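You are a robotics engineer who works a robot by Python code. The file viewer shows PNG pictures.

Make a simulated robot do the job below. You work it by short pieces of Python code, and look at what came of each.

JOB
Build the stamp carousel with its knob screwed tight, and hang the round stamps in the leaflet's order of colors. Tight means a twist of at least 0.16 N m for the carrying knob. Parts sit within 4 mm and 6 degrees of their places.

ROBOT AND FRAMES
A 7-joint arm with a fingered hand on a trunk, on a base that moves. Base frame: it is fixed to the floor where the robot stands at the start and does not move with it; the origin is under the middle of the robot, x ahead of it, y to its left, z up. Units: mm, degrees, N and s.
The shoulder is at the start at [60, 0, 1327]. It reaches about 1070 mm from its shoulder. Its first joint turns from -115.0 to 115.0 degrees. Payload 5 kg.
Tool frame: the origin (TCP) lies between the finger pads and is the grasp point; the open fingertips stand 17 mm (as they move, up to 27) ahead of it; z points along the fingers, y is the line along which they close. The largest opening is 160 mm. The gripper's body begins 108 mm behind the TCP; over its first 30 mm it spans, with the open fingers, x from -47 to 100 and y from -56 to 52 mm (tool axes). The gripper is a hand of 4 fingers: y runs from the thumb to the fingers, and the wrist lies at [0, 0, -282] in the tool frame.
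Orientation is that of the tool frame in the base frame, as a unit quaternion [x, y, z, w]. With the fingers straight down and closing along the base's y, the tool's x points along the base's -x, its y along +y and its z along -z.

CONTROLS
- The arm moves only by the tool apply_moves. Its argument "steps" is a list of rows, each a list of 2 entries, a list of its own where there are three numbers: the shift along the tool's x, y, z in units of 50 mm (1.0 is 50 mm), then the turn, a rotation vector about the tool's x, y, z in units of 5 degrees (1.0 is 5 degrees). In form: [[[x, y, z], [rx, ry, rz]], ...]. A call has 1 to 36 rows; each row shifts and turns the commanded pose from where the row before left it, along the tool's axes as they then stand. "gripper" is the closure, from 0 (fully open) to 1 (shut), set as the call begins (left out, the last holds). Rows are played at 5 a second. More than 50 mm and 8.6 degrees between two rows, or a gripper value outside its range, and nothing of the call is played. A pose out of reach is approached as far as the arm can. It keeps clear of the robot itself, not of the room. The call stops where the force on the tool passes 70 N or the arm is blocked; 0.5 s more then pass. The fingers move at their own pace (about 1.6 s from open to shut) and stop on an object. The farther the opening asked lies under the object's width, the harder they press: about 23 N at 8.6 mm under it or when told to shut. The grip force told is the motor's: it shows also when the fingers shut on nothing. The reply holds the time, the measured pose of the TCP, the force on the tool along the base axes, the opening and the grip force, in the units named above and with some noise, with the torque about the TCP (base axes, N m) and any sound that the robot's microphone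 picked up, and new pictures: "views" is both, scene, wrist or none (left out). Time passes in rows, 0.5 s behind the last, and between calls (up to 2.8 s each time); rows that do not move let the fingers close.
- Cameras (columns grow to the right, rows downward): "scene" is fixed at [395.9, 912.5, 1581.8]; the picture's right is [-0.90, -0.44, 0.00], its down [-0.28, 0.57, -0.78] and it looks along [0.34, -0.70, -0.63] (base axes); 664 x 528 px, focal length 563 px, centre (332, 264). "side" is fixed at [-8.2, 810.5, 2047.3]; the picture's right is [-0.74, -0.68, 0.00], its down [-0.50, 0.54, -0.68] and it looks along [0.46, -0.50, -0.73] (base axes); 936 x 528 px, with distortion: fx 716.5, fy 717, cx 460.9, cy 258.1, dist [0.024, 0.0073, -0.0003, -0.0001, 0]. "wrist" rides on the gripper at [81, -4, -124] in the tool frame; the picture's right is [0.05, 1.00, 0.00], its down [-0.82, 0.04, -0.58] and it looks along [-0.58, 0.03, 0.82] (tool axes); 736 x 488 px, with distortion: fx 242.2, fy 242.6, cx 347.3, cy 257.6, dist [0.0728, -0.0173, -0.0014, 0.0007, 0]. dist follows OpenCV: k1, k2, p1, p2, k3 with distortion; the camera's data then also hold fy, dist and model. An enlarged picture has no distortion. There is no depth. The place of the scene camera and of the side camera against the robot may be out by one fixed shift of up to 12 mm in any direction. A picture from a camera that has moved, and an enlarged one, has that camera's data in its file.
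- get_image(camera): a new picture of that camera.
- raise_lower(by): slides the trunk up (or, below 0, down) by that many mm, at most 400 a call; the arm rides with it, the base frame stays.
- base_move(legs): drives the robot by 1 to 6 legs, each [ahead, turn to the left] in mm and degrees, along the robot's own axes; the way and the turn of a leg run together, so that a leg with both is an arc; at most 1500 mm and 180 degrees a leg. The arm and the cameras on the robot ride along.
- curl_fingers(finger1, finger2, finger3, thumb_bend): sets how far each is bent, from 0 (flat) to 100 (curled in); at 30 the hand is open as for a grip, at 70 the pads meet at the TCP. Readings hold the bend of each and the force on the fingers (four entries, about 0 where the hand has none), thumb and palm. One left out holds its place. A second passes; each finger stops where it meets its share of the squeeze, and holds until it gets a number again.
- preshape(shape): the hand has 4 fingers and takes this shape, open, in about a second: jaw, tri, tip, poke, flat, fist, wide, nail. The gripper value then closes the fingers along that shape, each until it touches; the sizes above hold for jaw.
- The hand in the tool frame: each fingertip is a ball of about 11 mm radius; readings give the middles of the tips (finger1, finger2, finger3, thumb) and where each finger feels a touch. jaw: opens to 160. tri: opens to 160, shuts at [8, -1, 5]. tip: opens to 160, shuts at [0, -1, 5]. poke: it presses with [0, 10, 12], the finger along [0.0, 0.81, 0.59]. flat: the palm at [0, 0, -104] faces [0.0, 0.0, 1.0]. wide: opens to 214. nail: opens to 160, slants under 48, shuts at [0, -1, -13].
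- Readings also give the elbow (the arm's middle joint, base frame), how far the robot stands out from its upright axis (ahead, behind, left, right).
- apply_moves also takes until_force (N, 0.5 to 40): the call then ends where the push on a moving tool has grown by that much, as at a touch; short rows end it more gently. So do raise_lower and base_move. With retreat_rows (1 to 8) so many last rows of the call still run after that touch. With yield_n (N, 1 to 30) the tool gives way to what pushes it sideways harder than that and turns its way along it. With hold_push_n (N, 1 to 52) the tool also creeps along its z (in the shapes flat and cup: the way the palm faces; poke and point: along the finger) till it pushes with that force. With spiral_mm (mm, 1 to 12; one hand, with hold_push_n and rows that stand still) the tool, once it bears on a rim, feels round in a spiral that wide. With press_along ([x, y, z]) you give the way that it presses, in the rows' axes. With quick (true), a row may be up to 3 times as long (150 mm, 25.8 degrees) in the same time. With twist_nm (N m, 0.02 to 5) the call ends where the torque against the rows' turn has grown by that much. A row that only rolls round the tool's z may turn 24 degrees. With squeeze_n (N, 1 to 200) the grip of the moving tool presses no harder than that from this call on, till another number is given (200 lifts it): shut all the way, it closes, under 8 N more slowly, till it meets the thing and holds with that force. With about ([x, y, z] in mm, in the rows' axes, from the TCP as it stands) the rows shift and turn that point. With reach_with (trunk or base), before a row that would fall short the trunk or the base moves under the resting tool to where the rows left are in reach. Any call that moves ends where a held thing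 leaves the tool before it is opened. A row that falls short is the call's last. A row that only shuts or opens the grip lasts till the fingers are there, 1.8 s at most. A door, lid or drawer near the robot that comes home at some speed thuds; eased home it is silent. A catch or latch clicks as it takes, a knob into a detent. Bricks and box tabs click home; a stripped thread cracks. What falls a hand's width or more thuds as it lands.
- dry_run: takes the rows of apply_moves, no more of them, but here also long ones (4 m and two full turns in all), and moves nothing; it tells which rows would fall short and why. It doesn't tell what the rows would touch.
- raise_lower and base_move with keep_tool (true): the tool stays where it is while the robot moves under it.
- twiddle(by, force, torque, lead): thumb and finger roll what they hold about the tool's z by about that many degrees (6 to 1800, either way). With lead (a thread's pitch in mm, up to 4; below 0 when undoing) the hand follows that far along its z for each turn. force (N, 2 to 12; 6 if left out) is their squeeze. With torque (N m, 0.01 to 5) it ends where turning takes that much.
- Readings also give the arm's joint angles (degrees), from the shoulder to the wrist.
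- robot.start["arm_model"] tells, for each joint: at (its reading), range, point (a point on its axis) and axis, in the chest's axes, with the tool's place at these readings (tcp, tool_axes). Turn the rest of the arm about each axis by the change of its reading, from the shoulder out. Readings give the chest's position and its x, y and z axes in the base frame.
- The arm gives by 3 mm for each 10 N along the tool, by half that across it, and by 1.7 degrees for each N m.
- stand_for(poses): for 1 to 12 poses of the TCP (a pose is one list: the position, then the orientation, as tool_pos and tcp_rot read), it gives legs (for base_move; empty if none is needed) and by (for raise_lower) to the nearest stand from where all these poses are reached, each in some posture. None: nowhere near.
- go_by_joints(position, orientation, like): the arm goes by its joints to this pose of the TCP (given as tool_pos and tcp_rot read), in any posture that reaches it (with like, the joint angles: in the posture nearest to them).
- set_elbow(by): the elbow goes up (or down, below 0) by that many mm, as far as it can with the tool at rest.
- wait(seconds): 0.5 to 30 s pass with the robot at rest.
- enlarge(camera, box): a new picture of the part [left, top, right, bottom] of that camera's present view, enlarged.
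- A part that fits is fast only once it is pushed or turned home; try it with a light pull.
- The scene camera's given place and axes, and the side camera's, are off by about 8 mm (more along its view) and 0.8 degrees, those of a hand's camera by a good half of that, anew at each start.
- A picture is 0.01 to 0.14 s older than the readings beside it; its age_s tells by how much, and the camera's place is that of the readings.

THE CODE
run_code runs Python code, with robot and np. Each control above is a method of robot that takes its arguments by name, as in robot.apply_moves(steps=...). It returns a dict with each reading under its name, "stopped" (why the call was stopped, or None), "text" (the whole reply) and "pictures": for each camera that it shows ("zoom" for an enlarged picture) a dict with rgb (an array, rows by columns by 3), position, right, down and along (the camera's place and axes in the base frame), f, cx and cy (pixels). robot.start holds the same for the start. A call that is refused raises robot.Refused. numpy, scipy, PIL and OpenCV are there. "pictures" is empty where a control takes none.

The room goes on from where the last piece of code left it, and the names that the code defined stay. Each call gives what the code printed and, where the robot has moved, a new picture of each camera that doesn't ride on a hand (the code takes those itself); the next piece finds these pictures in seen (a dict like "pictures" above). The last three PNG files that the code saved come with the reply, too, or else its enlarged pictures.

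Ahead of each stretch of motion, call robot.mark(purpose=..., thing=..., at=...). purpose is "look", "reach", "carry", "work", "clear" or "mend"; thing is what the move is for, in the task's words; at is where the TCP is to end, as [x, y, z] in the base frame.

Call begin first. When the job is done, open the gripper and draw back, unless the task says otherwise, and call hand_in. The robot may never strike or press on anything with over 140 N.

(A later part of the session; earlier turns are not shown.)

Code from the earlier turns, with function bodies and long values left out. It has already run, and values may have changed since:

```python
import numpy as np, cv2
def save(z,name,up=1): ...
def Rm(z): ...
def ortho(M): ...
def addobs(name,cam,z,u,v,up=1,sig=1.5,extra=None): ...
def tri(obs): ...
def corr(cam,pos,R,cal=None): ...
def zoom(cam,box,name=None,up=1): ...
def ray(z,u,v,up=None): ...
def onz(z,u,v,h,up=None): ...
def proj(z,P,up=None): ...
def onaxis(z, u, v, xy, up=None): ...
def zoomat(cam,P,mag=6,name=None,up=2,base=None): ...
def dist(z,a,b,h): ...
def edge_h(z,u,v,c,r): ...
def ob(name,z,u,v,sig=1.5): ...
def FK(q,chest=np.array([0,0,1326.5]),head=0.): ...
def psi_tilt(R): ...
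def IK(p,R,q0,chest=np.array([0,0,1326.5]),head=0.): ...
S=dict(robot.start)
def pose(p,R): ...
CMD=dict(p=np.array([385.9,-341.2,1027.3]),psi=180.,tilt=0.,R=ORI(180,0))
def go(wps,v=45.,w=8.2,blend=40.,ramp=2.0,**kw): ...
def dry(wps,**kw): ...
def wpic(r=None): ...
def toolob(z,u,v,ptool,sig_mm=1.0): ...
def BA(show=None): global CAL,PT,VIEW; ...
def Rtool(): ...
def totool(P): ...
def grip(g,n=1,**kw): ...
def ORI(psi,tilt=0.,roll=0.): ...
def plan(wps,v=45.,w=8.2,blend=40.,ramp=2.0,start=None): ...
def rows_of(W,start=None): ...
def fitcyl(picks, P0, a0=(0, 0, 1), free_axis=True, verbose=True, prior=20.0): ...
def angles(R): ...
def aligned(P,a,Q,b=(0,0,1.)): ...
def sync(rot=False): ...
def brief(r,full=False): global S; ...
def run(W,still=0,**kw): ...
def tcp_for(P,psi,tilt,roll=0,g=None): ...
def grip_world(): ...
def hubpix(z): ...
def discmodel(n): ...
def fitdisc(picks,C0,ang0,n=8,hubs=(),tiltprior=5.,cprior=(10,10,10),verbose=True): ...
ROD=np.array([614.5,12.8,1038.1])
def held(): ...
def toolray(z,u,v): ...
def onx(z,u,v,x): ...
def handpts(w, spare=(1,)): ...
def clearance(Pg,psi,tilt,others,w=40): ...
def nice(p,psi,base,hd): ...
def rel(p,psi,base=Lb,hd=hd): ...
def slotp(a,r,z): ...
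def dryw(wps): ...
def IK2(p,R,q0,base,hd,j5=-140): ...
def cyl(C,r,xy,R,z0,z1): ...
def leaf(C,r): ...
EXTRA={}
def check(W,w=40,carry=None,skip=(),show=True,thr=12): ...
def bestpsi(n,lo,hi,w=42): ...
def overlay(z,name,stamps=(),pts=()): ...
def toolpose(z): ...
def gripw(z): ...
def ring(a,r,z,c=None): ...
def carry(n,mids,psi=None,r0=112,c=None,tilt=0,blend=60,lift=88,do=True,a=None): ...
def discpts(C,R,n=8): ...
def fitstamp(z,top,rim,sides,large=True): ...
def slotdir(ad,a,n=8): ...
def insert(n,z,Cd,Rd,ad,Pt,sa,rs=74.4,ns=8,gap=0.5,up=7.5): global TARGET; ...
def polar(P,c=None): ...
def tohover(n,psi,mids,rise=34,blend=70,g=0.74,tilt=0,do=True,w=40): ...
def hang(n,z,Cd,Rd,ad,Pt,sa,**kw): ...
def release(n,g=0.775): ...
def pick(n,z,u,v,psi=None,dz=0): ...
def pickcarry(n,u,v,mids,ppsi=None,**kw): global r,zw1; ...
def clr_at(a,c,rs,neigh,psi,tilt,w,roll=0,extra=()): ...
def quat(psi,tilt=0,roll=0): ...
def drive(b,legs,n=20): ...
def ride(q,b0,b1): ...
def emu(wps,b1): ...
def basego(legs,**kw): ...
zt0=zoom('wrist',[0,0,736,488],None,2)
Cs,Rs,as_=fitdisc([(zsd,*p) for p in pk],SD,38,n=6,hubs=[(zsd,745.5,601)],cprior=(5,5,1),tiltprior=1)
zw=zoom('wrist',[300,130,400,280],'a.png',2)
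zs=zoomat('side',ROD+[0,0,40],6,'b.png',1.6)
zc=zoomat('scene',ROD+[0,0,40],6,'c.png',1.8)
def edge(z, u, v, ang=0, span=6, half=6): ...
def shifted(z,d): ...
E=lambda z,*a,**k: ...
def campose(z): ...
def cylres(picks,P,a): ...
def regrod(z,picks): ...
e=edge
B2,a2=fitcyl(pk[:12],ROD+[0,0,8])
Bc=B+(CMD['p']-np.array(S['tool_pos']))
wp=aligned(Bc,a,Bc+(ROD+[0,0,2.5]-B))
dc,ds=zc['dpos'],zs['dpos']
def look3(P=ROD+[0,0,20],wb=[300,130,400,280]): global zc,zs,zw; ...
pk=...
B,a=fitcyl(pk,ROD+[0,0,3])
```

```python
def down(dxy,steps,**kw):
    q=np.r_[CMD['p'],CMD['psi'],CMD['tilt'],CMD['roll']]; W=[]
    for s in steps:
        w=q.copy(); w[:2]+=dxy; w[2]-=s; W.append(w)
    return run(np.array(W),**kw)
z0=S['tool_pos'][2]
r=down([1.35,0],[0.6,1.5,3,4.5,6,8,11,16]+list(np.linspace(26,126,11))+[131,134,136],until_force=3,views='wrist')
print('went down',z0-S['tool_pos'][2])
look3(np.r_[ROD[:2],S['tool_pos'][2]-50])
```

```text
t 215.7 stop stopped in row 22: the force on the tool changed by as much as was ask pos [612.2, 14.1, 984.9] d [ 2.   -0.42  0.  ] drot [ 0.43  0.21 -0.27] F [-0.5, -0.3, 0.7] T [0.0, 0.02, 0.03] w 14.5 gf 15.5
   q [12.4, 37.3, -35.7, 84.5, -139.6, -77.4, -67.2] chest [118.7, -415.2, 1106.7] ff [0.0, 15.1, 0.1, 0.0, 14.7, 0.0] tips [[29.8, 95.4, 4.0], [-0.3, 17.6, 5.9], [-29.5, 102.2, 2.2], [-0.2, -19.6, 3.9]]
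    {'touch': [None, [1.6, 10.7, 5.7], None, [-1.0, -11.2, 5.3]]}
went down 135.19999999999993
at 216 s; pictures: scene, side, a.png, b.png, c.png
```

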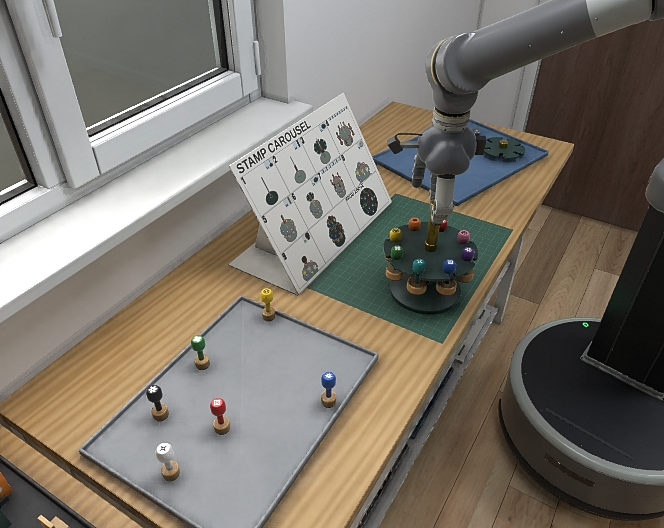

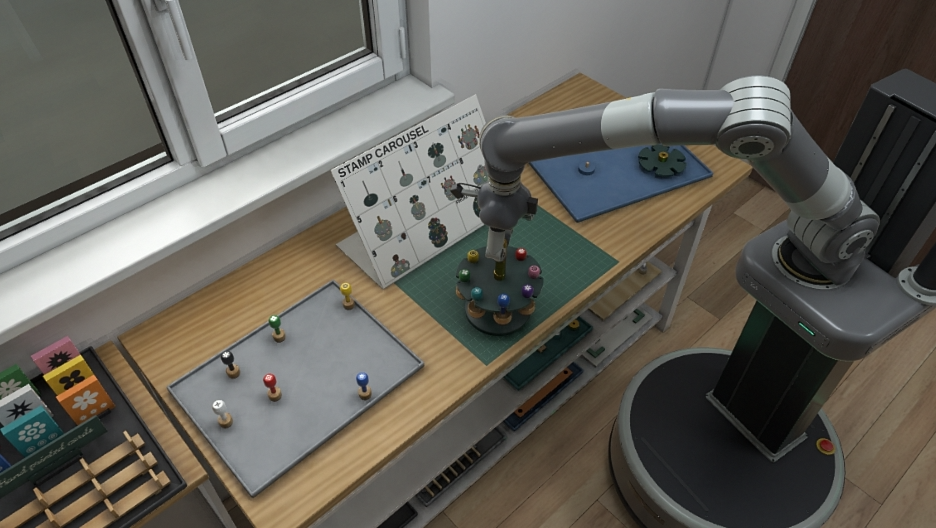

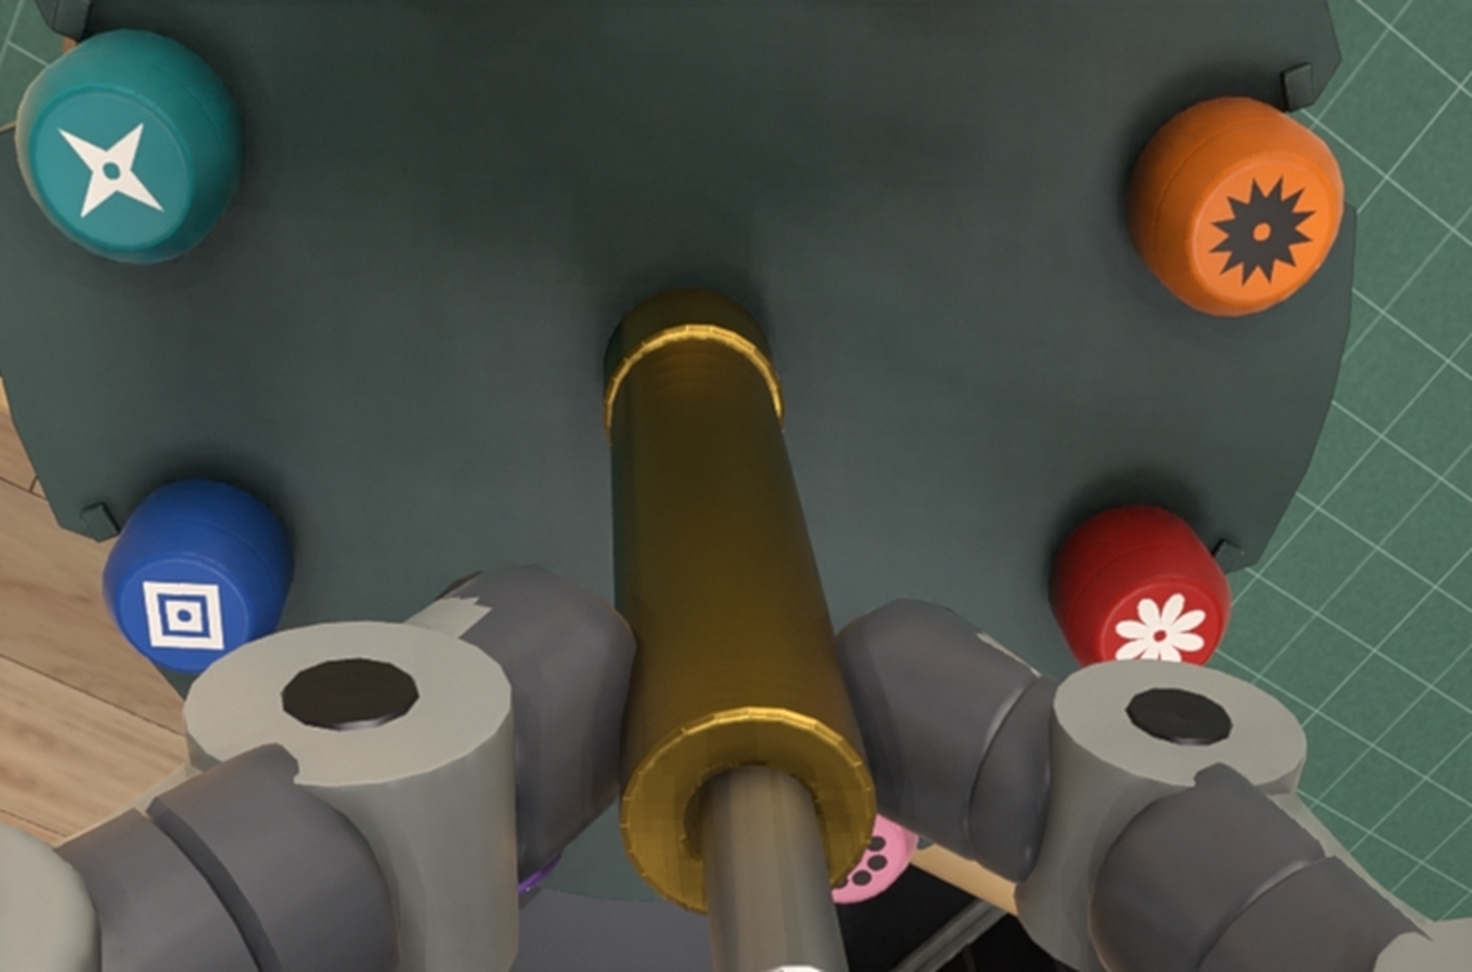

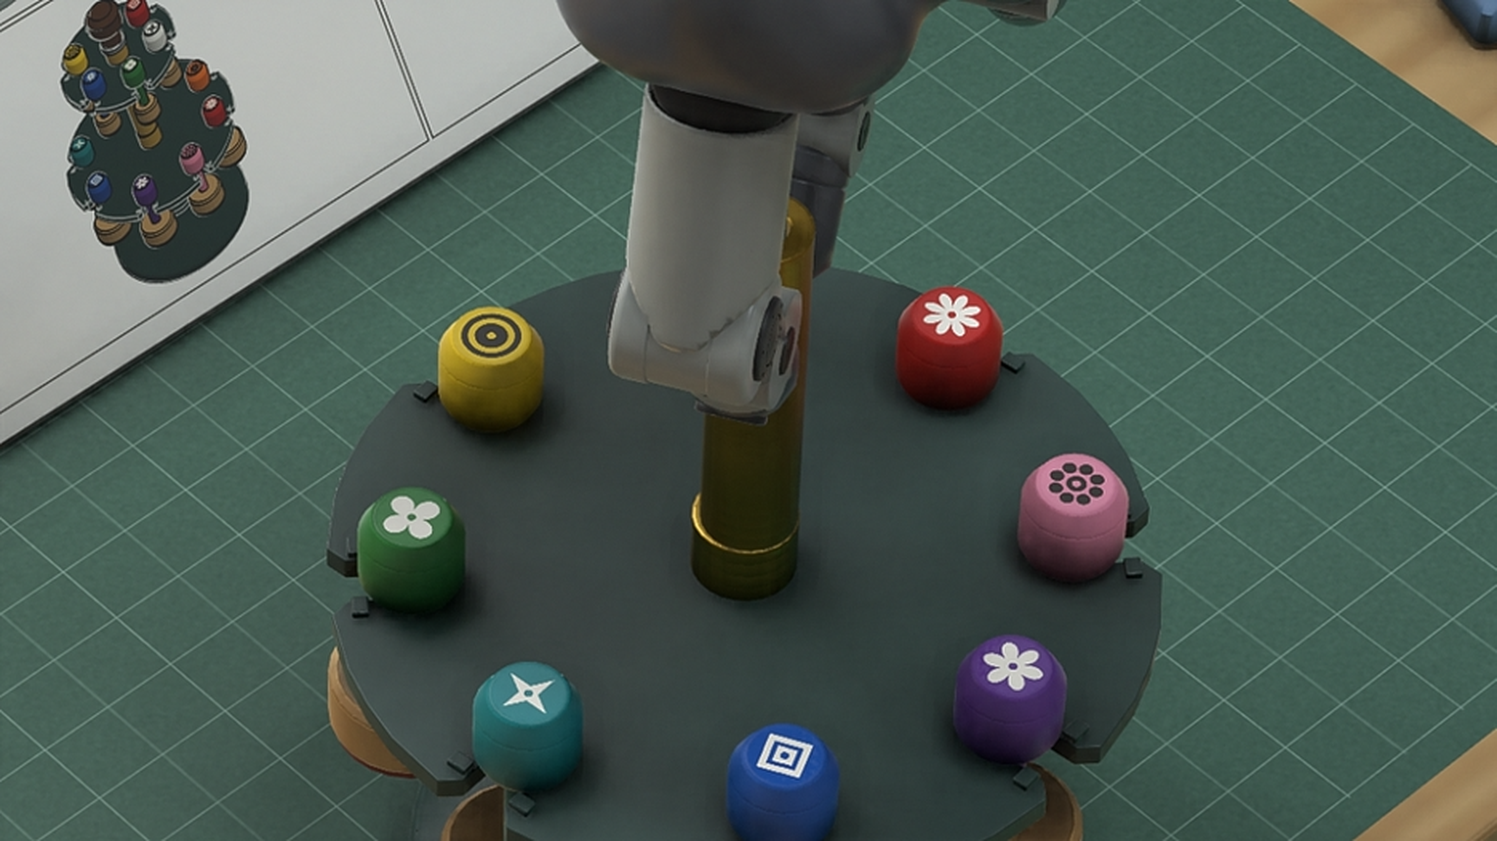

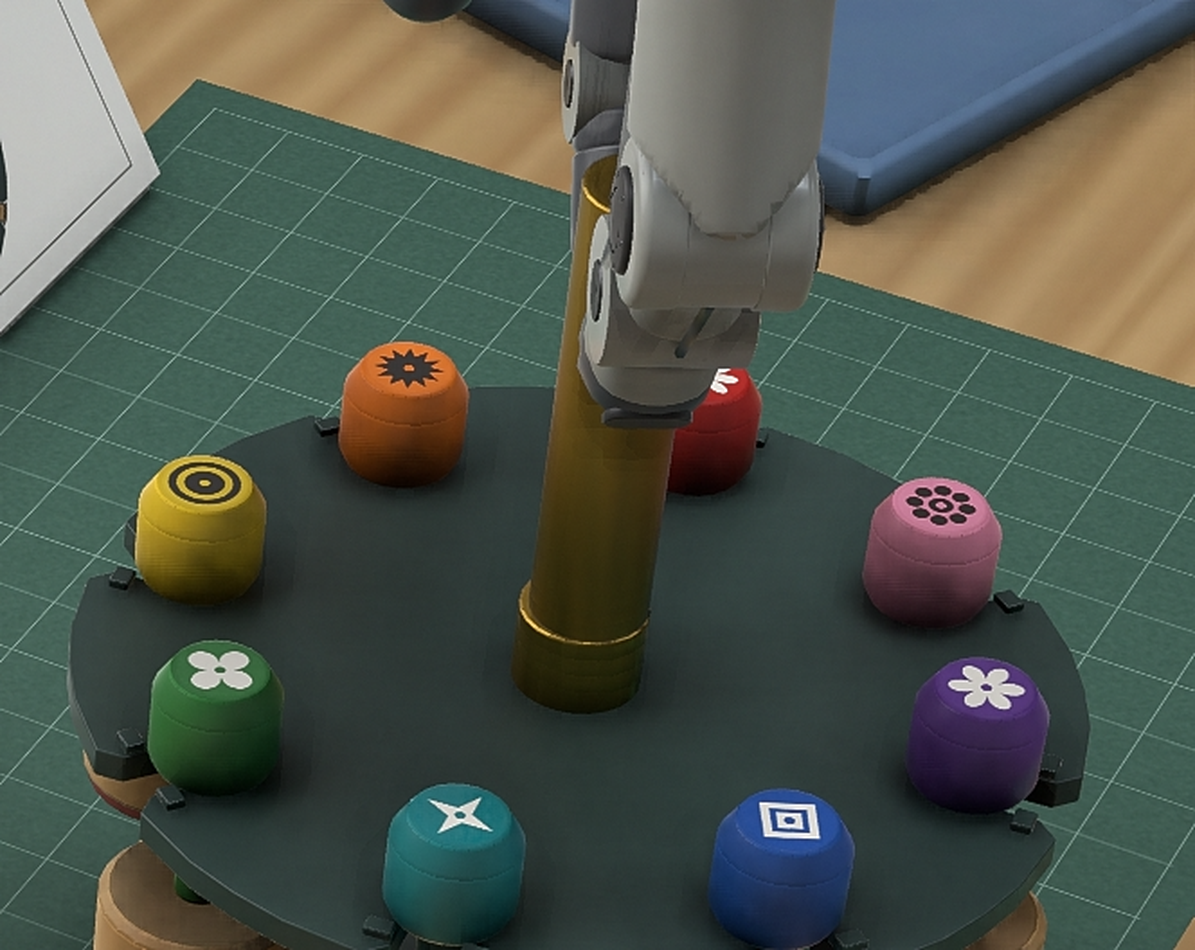

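```python
robot.mark(purpose='clear',thing='brass tube',at=[612,0,1075])
r=brief(robot.preshape(shape='jaw'))
EXTRA['tube']=(ROD.copy(),11,906,999)
e1=[onz(zt0,985,345,790),onz(zt0,852,0,790),onz(zt0,790,440,790)]; print(e1)
psi=307.7; R=ORI(psi)
for t in ([30,78,6],[0,78,6],[-30,78,6],[0,-80,4]):
    q=Cs+R@t; o=[]
    for b in e1[1:]:
        d=(b-e1[0])[:2]; d/=np.linalg.norm(d); o.append(abs(d[0]*(q-e1[0])[1]-d[1]*(q-e1[0])[0]))
    print(q,np.round(o,1))
```

```text
t 216.6 stop - pos [612.2, 14.1, 984.6] d [ 2.   -0.42 -0.3 ] drot [ 0.43  0.21 -0.27] F [0.5, -0.1, -0.4] T [0.01, 0.01, -0.01] w 160.0 gf 0.1
   q [12.4, 37.4, -35.7, 84.5, -139.6, -77.4, -67.2] chest [118.7, -415.1, 1106.7] ff [0.0, 0.0, 0.0, 0.0, 0.1, 0.1] tips [[30.1, 90.0, 5.9], [0.8, 80.1, 10.5], [-29.5, 93.6, 5.4], [0.6, -85.6, 7.1]]
[array([ 501.25, -714.11,  790.  ]), array([ 667.17, -784.79,  790.  ]), array([ 561.3, -604.2,  790. ])]
[ 571.41 -730.78  798.43] [12.2 69.6]
[ 553.06 -707.04  798.43] [26.8 42.1]
[ 534.72 -683.3   798.43] [41.5 14.6]
[ 678.08 -610.42  800.43] [164.7 105.5]
at 217 s; pictures: scene, side
```

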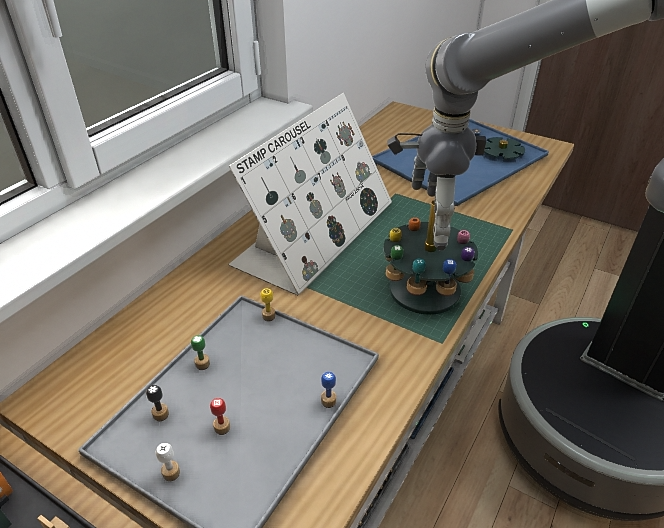

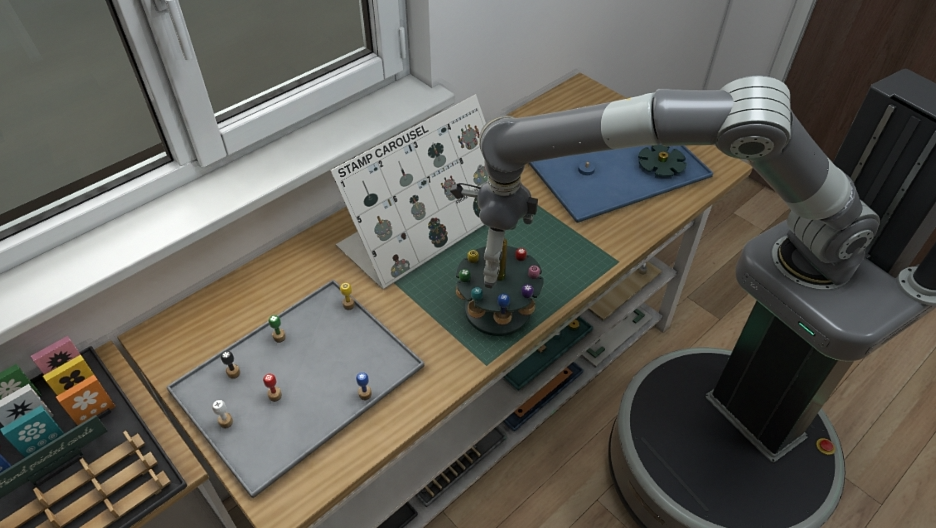

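```python
H=np.r_[Cs[:2]+[-1,0.5],836]
W=plan([list(CMD['p']+[0,0,98]),[612,-200,1060,350,0,0],list(H+[0,0,45])+[307.7,0,0],list(H)],blend=[30,90,40])
print(W[:6,:4]); print(robot.dry_run(steps=rows_of(W))['text'].split('\n')[0])
robot.mark(purpose='reach',thing='small disc',at=[float(Cs[0]),float(Cs[1]),807])
r=run(W,still=1,gripper=0.17,views='wrist')
zw1=zoom('wrist',[190,110,510,380],None,2); overlay(zw1,'a.png',pts=discpts(Cs,Rs,6))
```

```text
[[ 610.2    14.52  995.8   385.  ]
 [ 610.2    14.52 1028.5   385.  ]
 [ 610.24    9.96 1071.25  384.26]
 [ 610.58  -30.74 1078.07  377.62]
 [ 610.94  -74.09 1073.44  370.54]
 [ 611.31 -117.43 1068.78  363.48]]
every row is in reach
t 221.3 stop - pos [616.2, -657.9, 831.7] d [ 2.42  0.94 -4.3 ] drot [0.2  0.16 0.35] F [0.3, -0.8, -0.2] T [0.02, 0.02, 0.0] w 131.2 gf 0.0
   q [74.7, 50.1, -46.1, 98.5, -118.8, -60.8, -85.8] chest [118.9, -415.2, 1107.5] ff [0.0, 0.0, 0.1, 0.0, 0.0, 0.0] tips [[30.3, 77.6, 6.6], [-0.2, 76.9, 6.4], [-30.5, 77.0, 6.1], [0.2, -79.0, 5.0]]
at 221 s; pictures: scene, side, a.png
```

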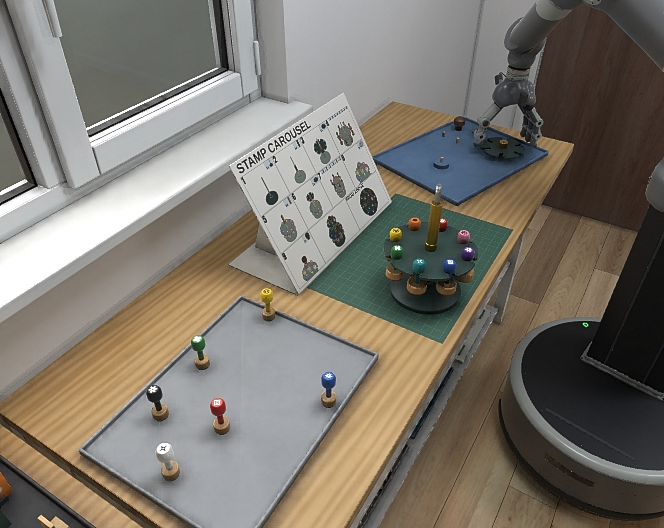

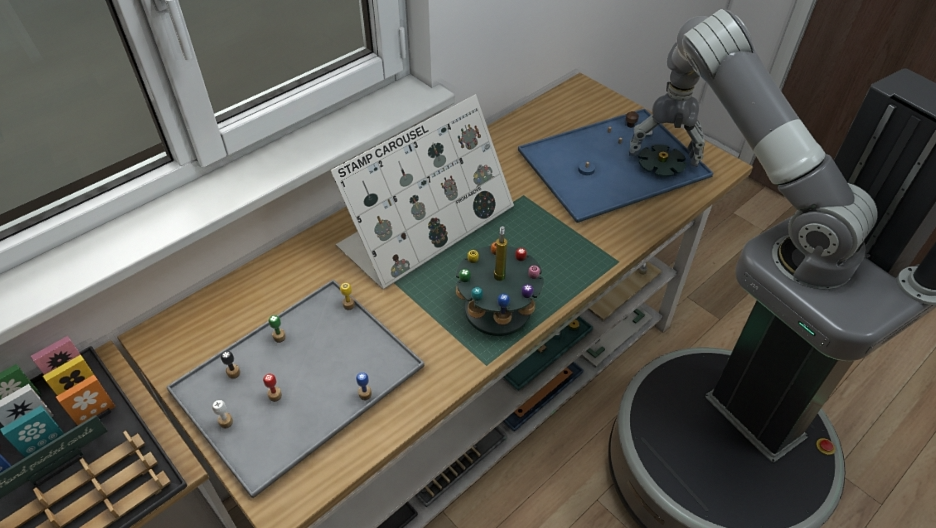

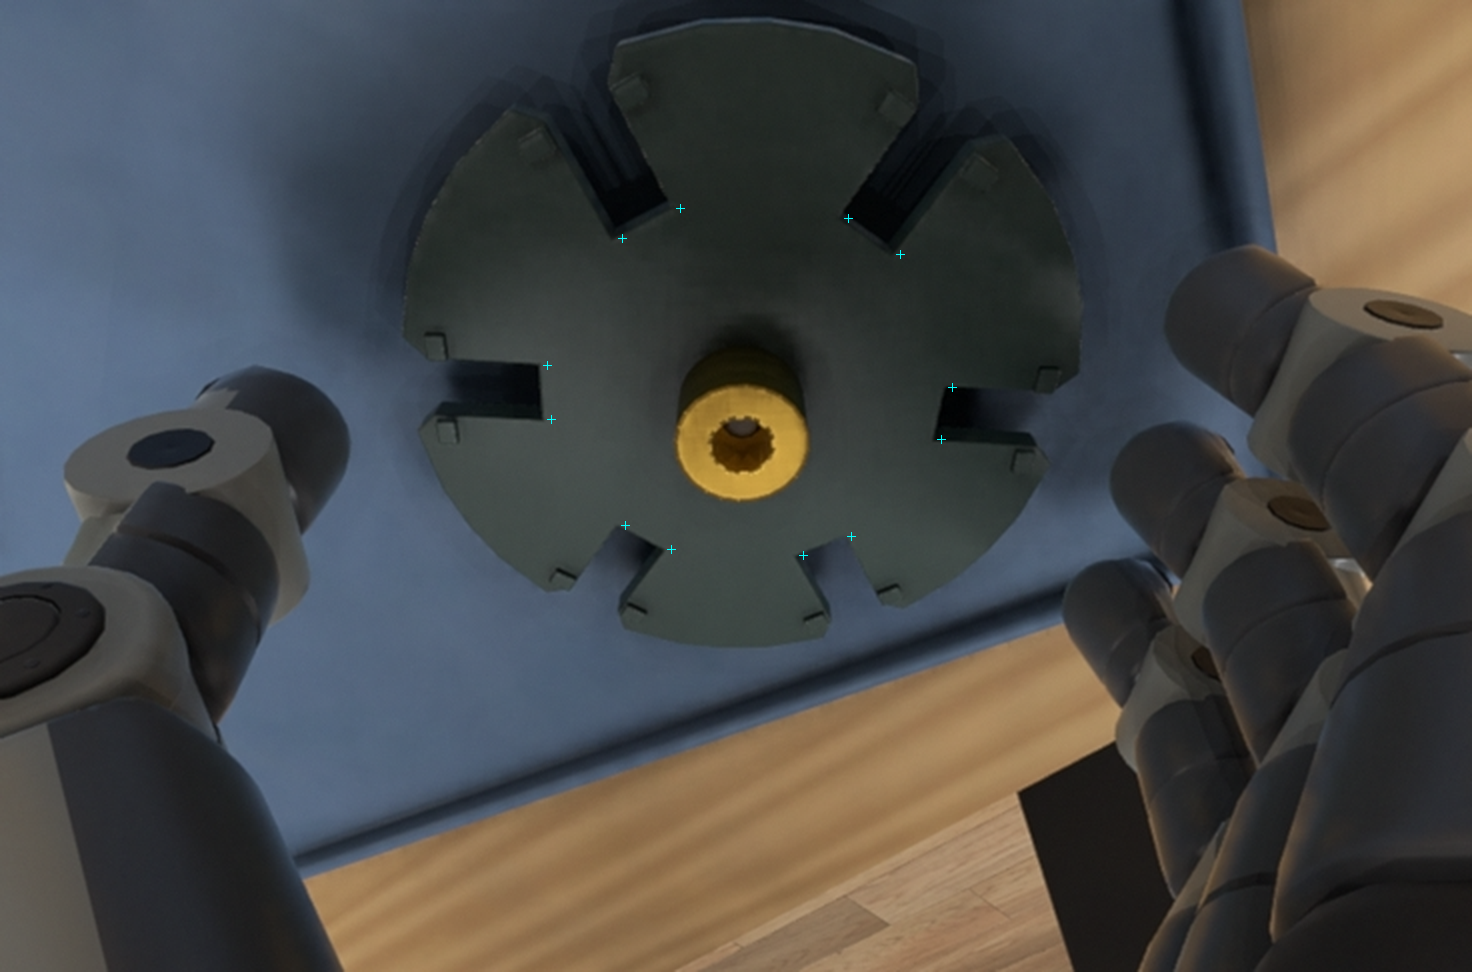

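```python
CMD['p']=np.array(S['tool_pos'])-[1,0.5,1.0]
pk=[(612,238),(672,207),(842,217),(893,253),(946,386),(934,439),(845,536),(797,555),(665,549),(619,525),(543,419),(539,364)]
C2,R2,a2=fitdisc([(zw1,*p) for p in pk],Cs,37.7,n=6,hubs=[(zw1,742.5,442)],cprior=(5,5,5),tiltprior=1)
p,R=toolpose(zw1); print(p,S['tool_pos'],'disc in tool',R.T@(C2-p), angles(R))
for t,uv in zip(S['fingertips'],[0]*4): print(proj(zw1,p+R@np.array(t)))
zs=zoomat('side',Cs+[0,0,10],6,'b.png',1.6); zc=zoomat('scene',Cs+[0,0,10],6,'c.png',1.8)
```

```text
C [ 616.01 -658.68  804.82] ang 37.75 normal lean [-0.04  0.18] idx [11, 10, 9, 8, 7, 6, 5, 4, 3, 2, 1, 0] maxres [0.27 0.07 0.21 0.06 0.06 0.09 0.1  0.05 0.07 0.09 0.14 0.12 0.42]
[ 616.1  -657.46  833.09] [616.2, -657.9, 831.7] disc in tool [ 0.99  0.85 28.27] [np.float64(307.91720854628977), np.float64(0.16938756208581165), np.float64(0.05281314904972365)]
[1249.6   322.05]
[1177.75  487.84]
[1124.91  620.02]
[268.59 447.89]
at 221 s; pictures: b.png, c.png
```

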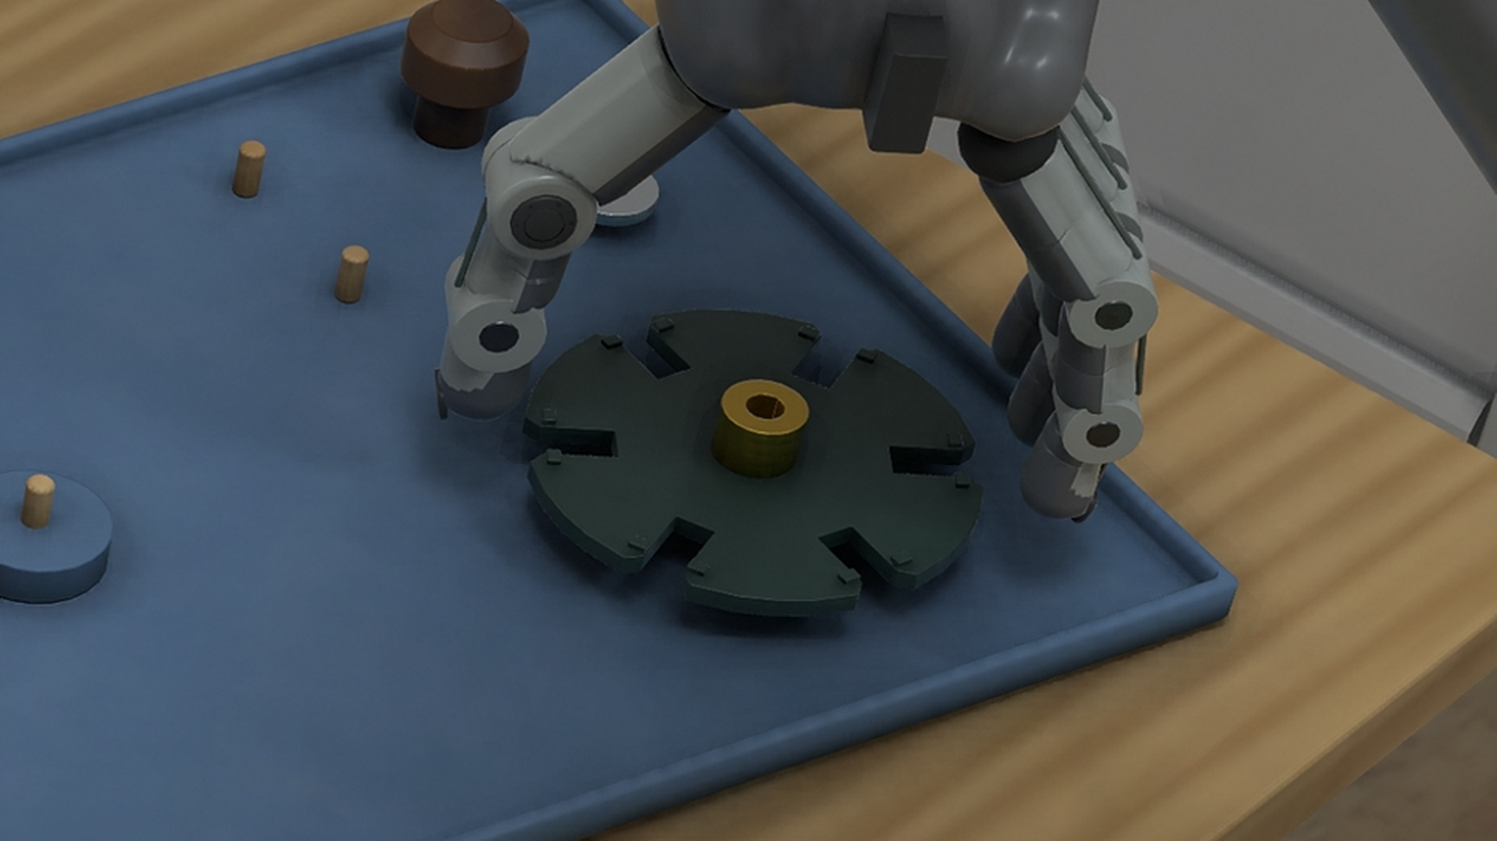

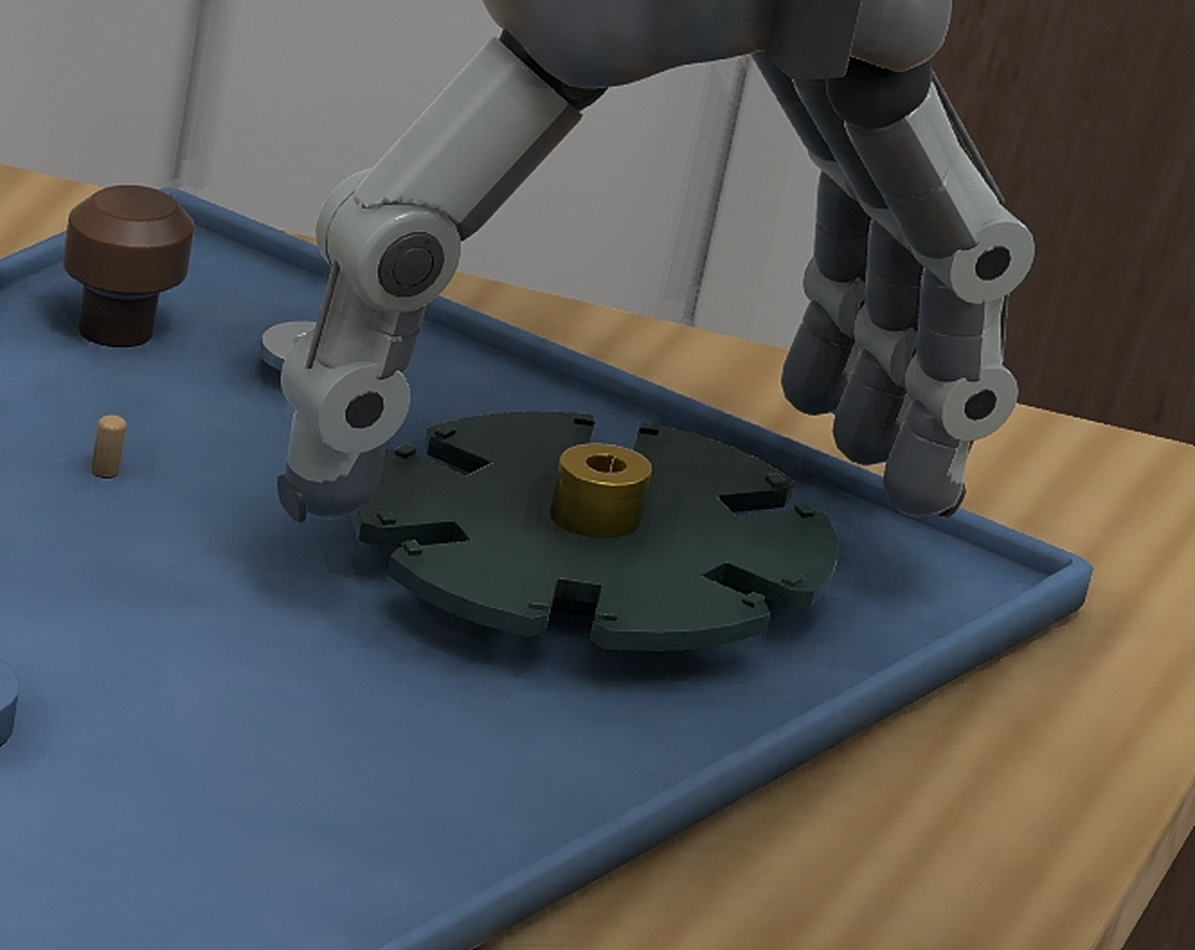

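```python
d=R@np.array([0.9,1.0,26.8])
r=down(d[:2],[6,15,22,25,26.8],until_force=2.5,views='wrist')
if not r['stopped']:
    r=grip(1.0,1,squeeze_n=20,views='wrist')
zw2=zoom('wrist',[190,110,510,380],'a.png',2)
zs=zoomat('side',Cs+[0,0,10],6,'b.png',1.6)
```

```text
t 222.9 stop - pos [614.6, -658.8, 806.0] d [-0.33  0.85  2.1 ] drot [ 0.2   0.16 -0.16] F [-0.4, 0.2, 0.3] T [0.01, 0.02, 0.01] w 131.2 gf 0.1
   q [75.8, 52.7, -44.7, 98.2, -117.3, -58.5, -87.5] chest [118.9, -415.3, 1107.5] ff [0.1, 0.1, 0.0, 0.1, 0.0, 0.0] tips [[30.3, 77.6, 6.6], [-0.2, 76.9, 6.4], [-30.5, 77.0, 6.1], [0.2, -79.0, 5.0]]
t 224.8 stop - pos [615.0, -658.9, 805.2] d [0.07 0.75 1.3 ] drot [ 0.2   0.16 -0.16] F [-2.6, -0.6, 0.1] T [-0.07, 0.09, 0.0] w 106.4 gf 19.9
   q [75.7, 52.7, -44.8, 98.2, -117.4, -58.5, -87.3] chest [118.7, -415.3, 1107.5] ff [8.1, 7.7, 7.3, 0.0, 19.6, 0.0] tips [[30.2, 62.5, 6.4], [0.3, 62.8, 6.0], [-30.6, 63.5, 5.9], [-0.4, -68.1, 3.9]]
    {'mean force': [-0.78, -0.35, 0.23], 'touch': [[27.8, 56.5, 7.2], [2.2, 57.8, 7.2], [-27.5, 57.5, 8.3], [0.8, -61.7, 2.2]]}
at 225 s; pictures: scene, side, a.png, b.png
```

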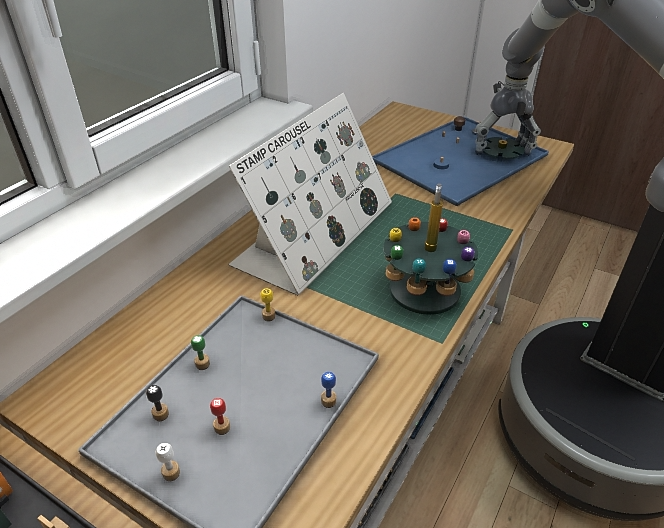

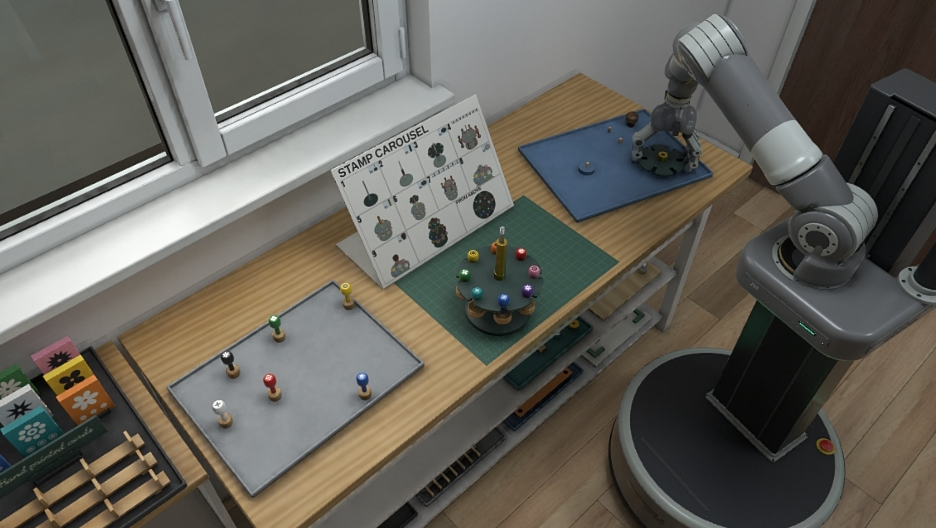

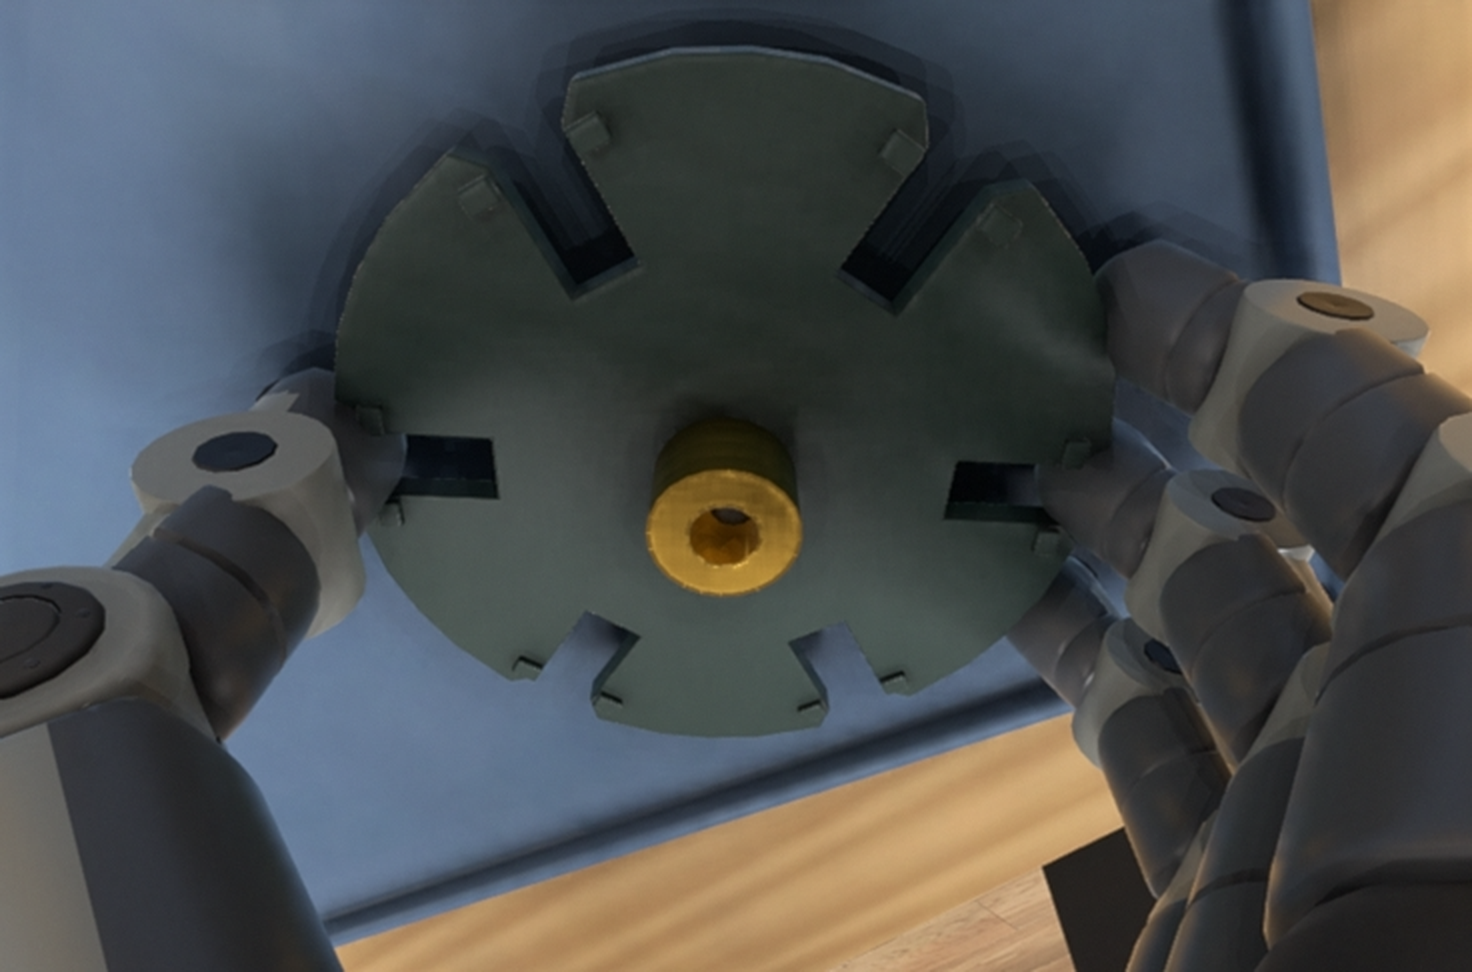

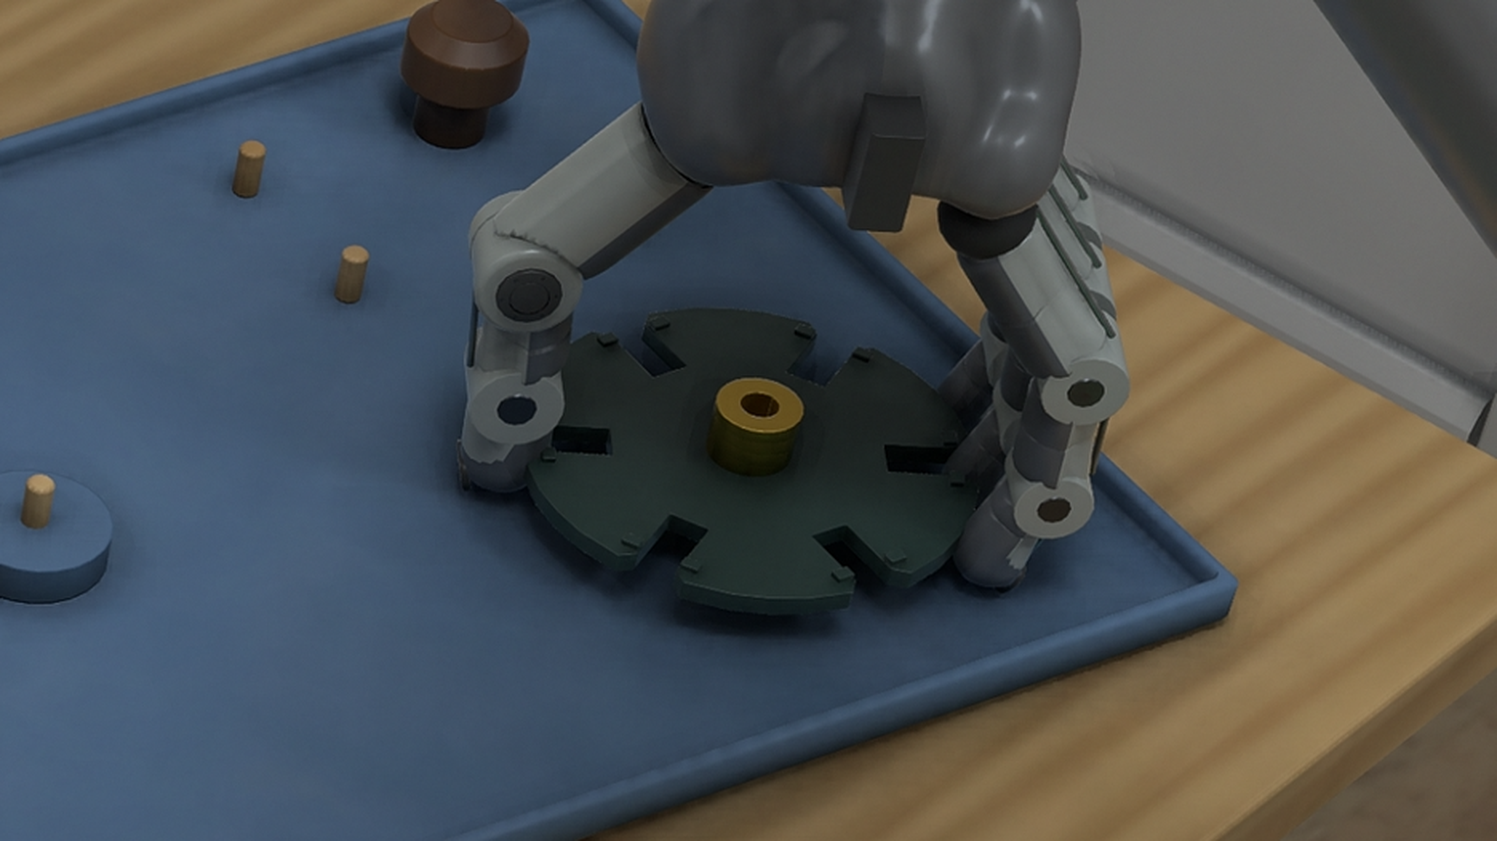

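```python
pk=[(571,300),(639,266),(838,270),(896,314),(957,461),(943,519),(845,622),(789,643),(641,637),(587,612),(499,498),(494,437)]
C3,R3,a3=fitdisc([(zw2,*p) for p in pk],C2,37.7,n=6,hubs=[(zw2,724,533)],cprior=(5,5,5),tiltprior=2)
p,R=toolpose(zw2); cT=R.T@(C3-p); nT=R.T@R3[:,2]; print('disc top centre in tool',cT,nT,'slot vs psi',a3-angles(R)[0])
psi=307.7-(a3-32.2); Rn=ORI(psi); T=ROD+[0,0,6+7]-Rn@cT-[1.5,0,1.5]; print(T,psi)
W=plan([list(CMD['p']+CMD['R'][:,1]*0.8+[0,0,62]),[612,-240,T[2]+22,psi],list(T+[0,0,24]),list(T)],blend=[26,110,22],ramp=3.5)
print(robot.dry_run(steps=rows_of(W))['text'].split('\n')[0]); print(W[:5,:3]-CMD['p'], W[-8:,:3]-T)
robot.mark(purpose='carry',thing='small disc',at=[614.5,13,1007])
r=run(W,still=2,views='wrist')
look3(ROD+[0,0,0],[190,110,510,380])
```

```text
C [ 617.82 -657.16  805.21] ang 37.61 normal lean [ 0.65 -0.33] idx [11, 10, 9, 8, 7, 6, 5, 4, 3, 2, 1, 0] maxres [0.41 0.36 0.56 0.06 0.03 0.27 0.17 0.09 0.08 0.16 0.07 0.44 0.12]
disc top centre in tool [ 0.01 -2.35  1.95] [ 0.01 -0.   -1.  ] slot vs psi -269.89304271898715
[ 611.01   11.55 1051.55] 302.2874483692085
every row is in reach
[[ -0.07  -0.05   6.41]
 [ -0.26  -0.2   25.66]
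 [ -0.58   4.55  56.94]
 [ -0.86  40.6   82.31]
 [ -1.08  80.86 102.21]] [[   0.89 -221.22   15.69]
 [   0.7  -176.69   21.34]
 [   0.52 -131.83   22.95]
 [   0.34  -86.93   23.31]
 [   0.16  -42.03   23.67]
 [   0.04  -10.23   21.72]
 [   0.     -0.22    6.41]
 [   0.      0.      0.  ]]
t 229.6 stop - pos [611.9, 11.6, 1057.1] d [0.89 0.05 5.55] drot [ 0.26 -0.01  0.23] F [-0.5, 0.1, -2.9] T [0.0, 0.0, 0.0] w 105.1 gf 20.2
   q [5.3, 37.3, -51.8, 80.7, -123.6, -90.6, 12.1] chest [118.8, -415.0, 1106.6] ff [7.3, 6.8, 6.1, 0.0, 21.9, 0.0] tips [[30.4, 62.0, 6.1], [0.3, 62.8, 6.0], [-30.6, 63.5, 5.9], [-0.3, -69.8, 4.1]]
    {'mean force': [0.13, 0.0, -2.16], 'touch': [[26.9, 55.1, 6.0], [1.0, 57.2, 6.4], [-26.9, 54.3, 6.9], [1.6, -63.1, 1.9]]}
at 230 s; pictures: scene, side, a.png, b.png, c.png
```

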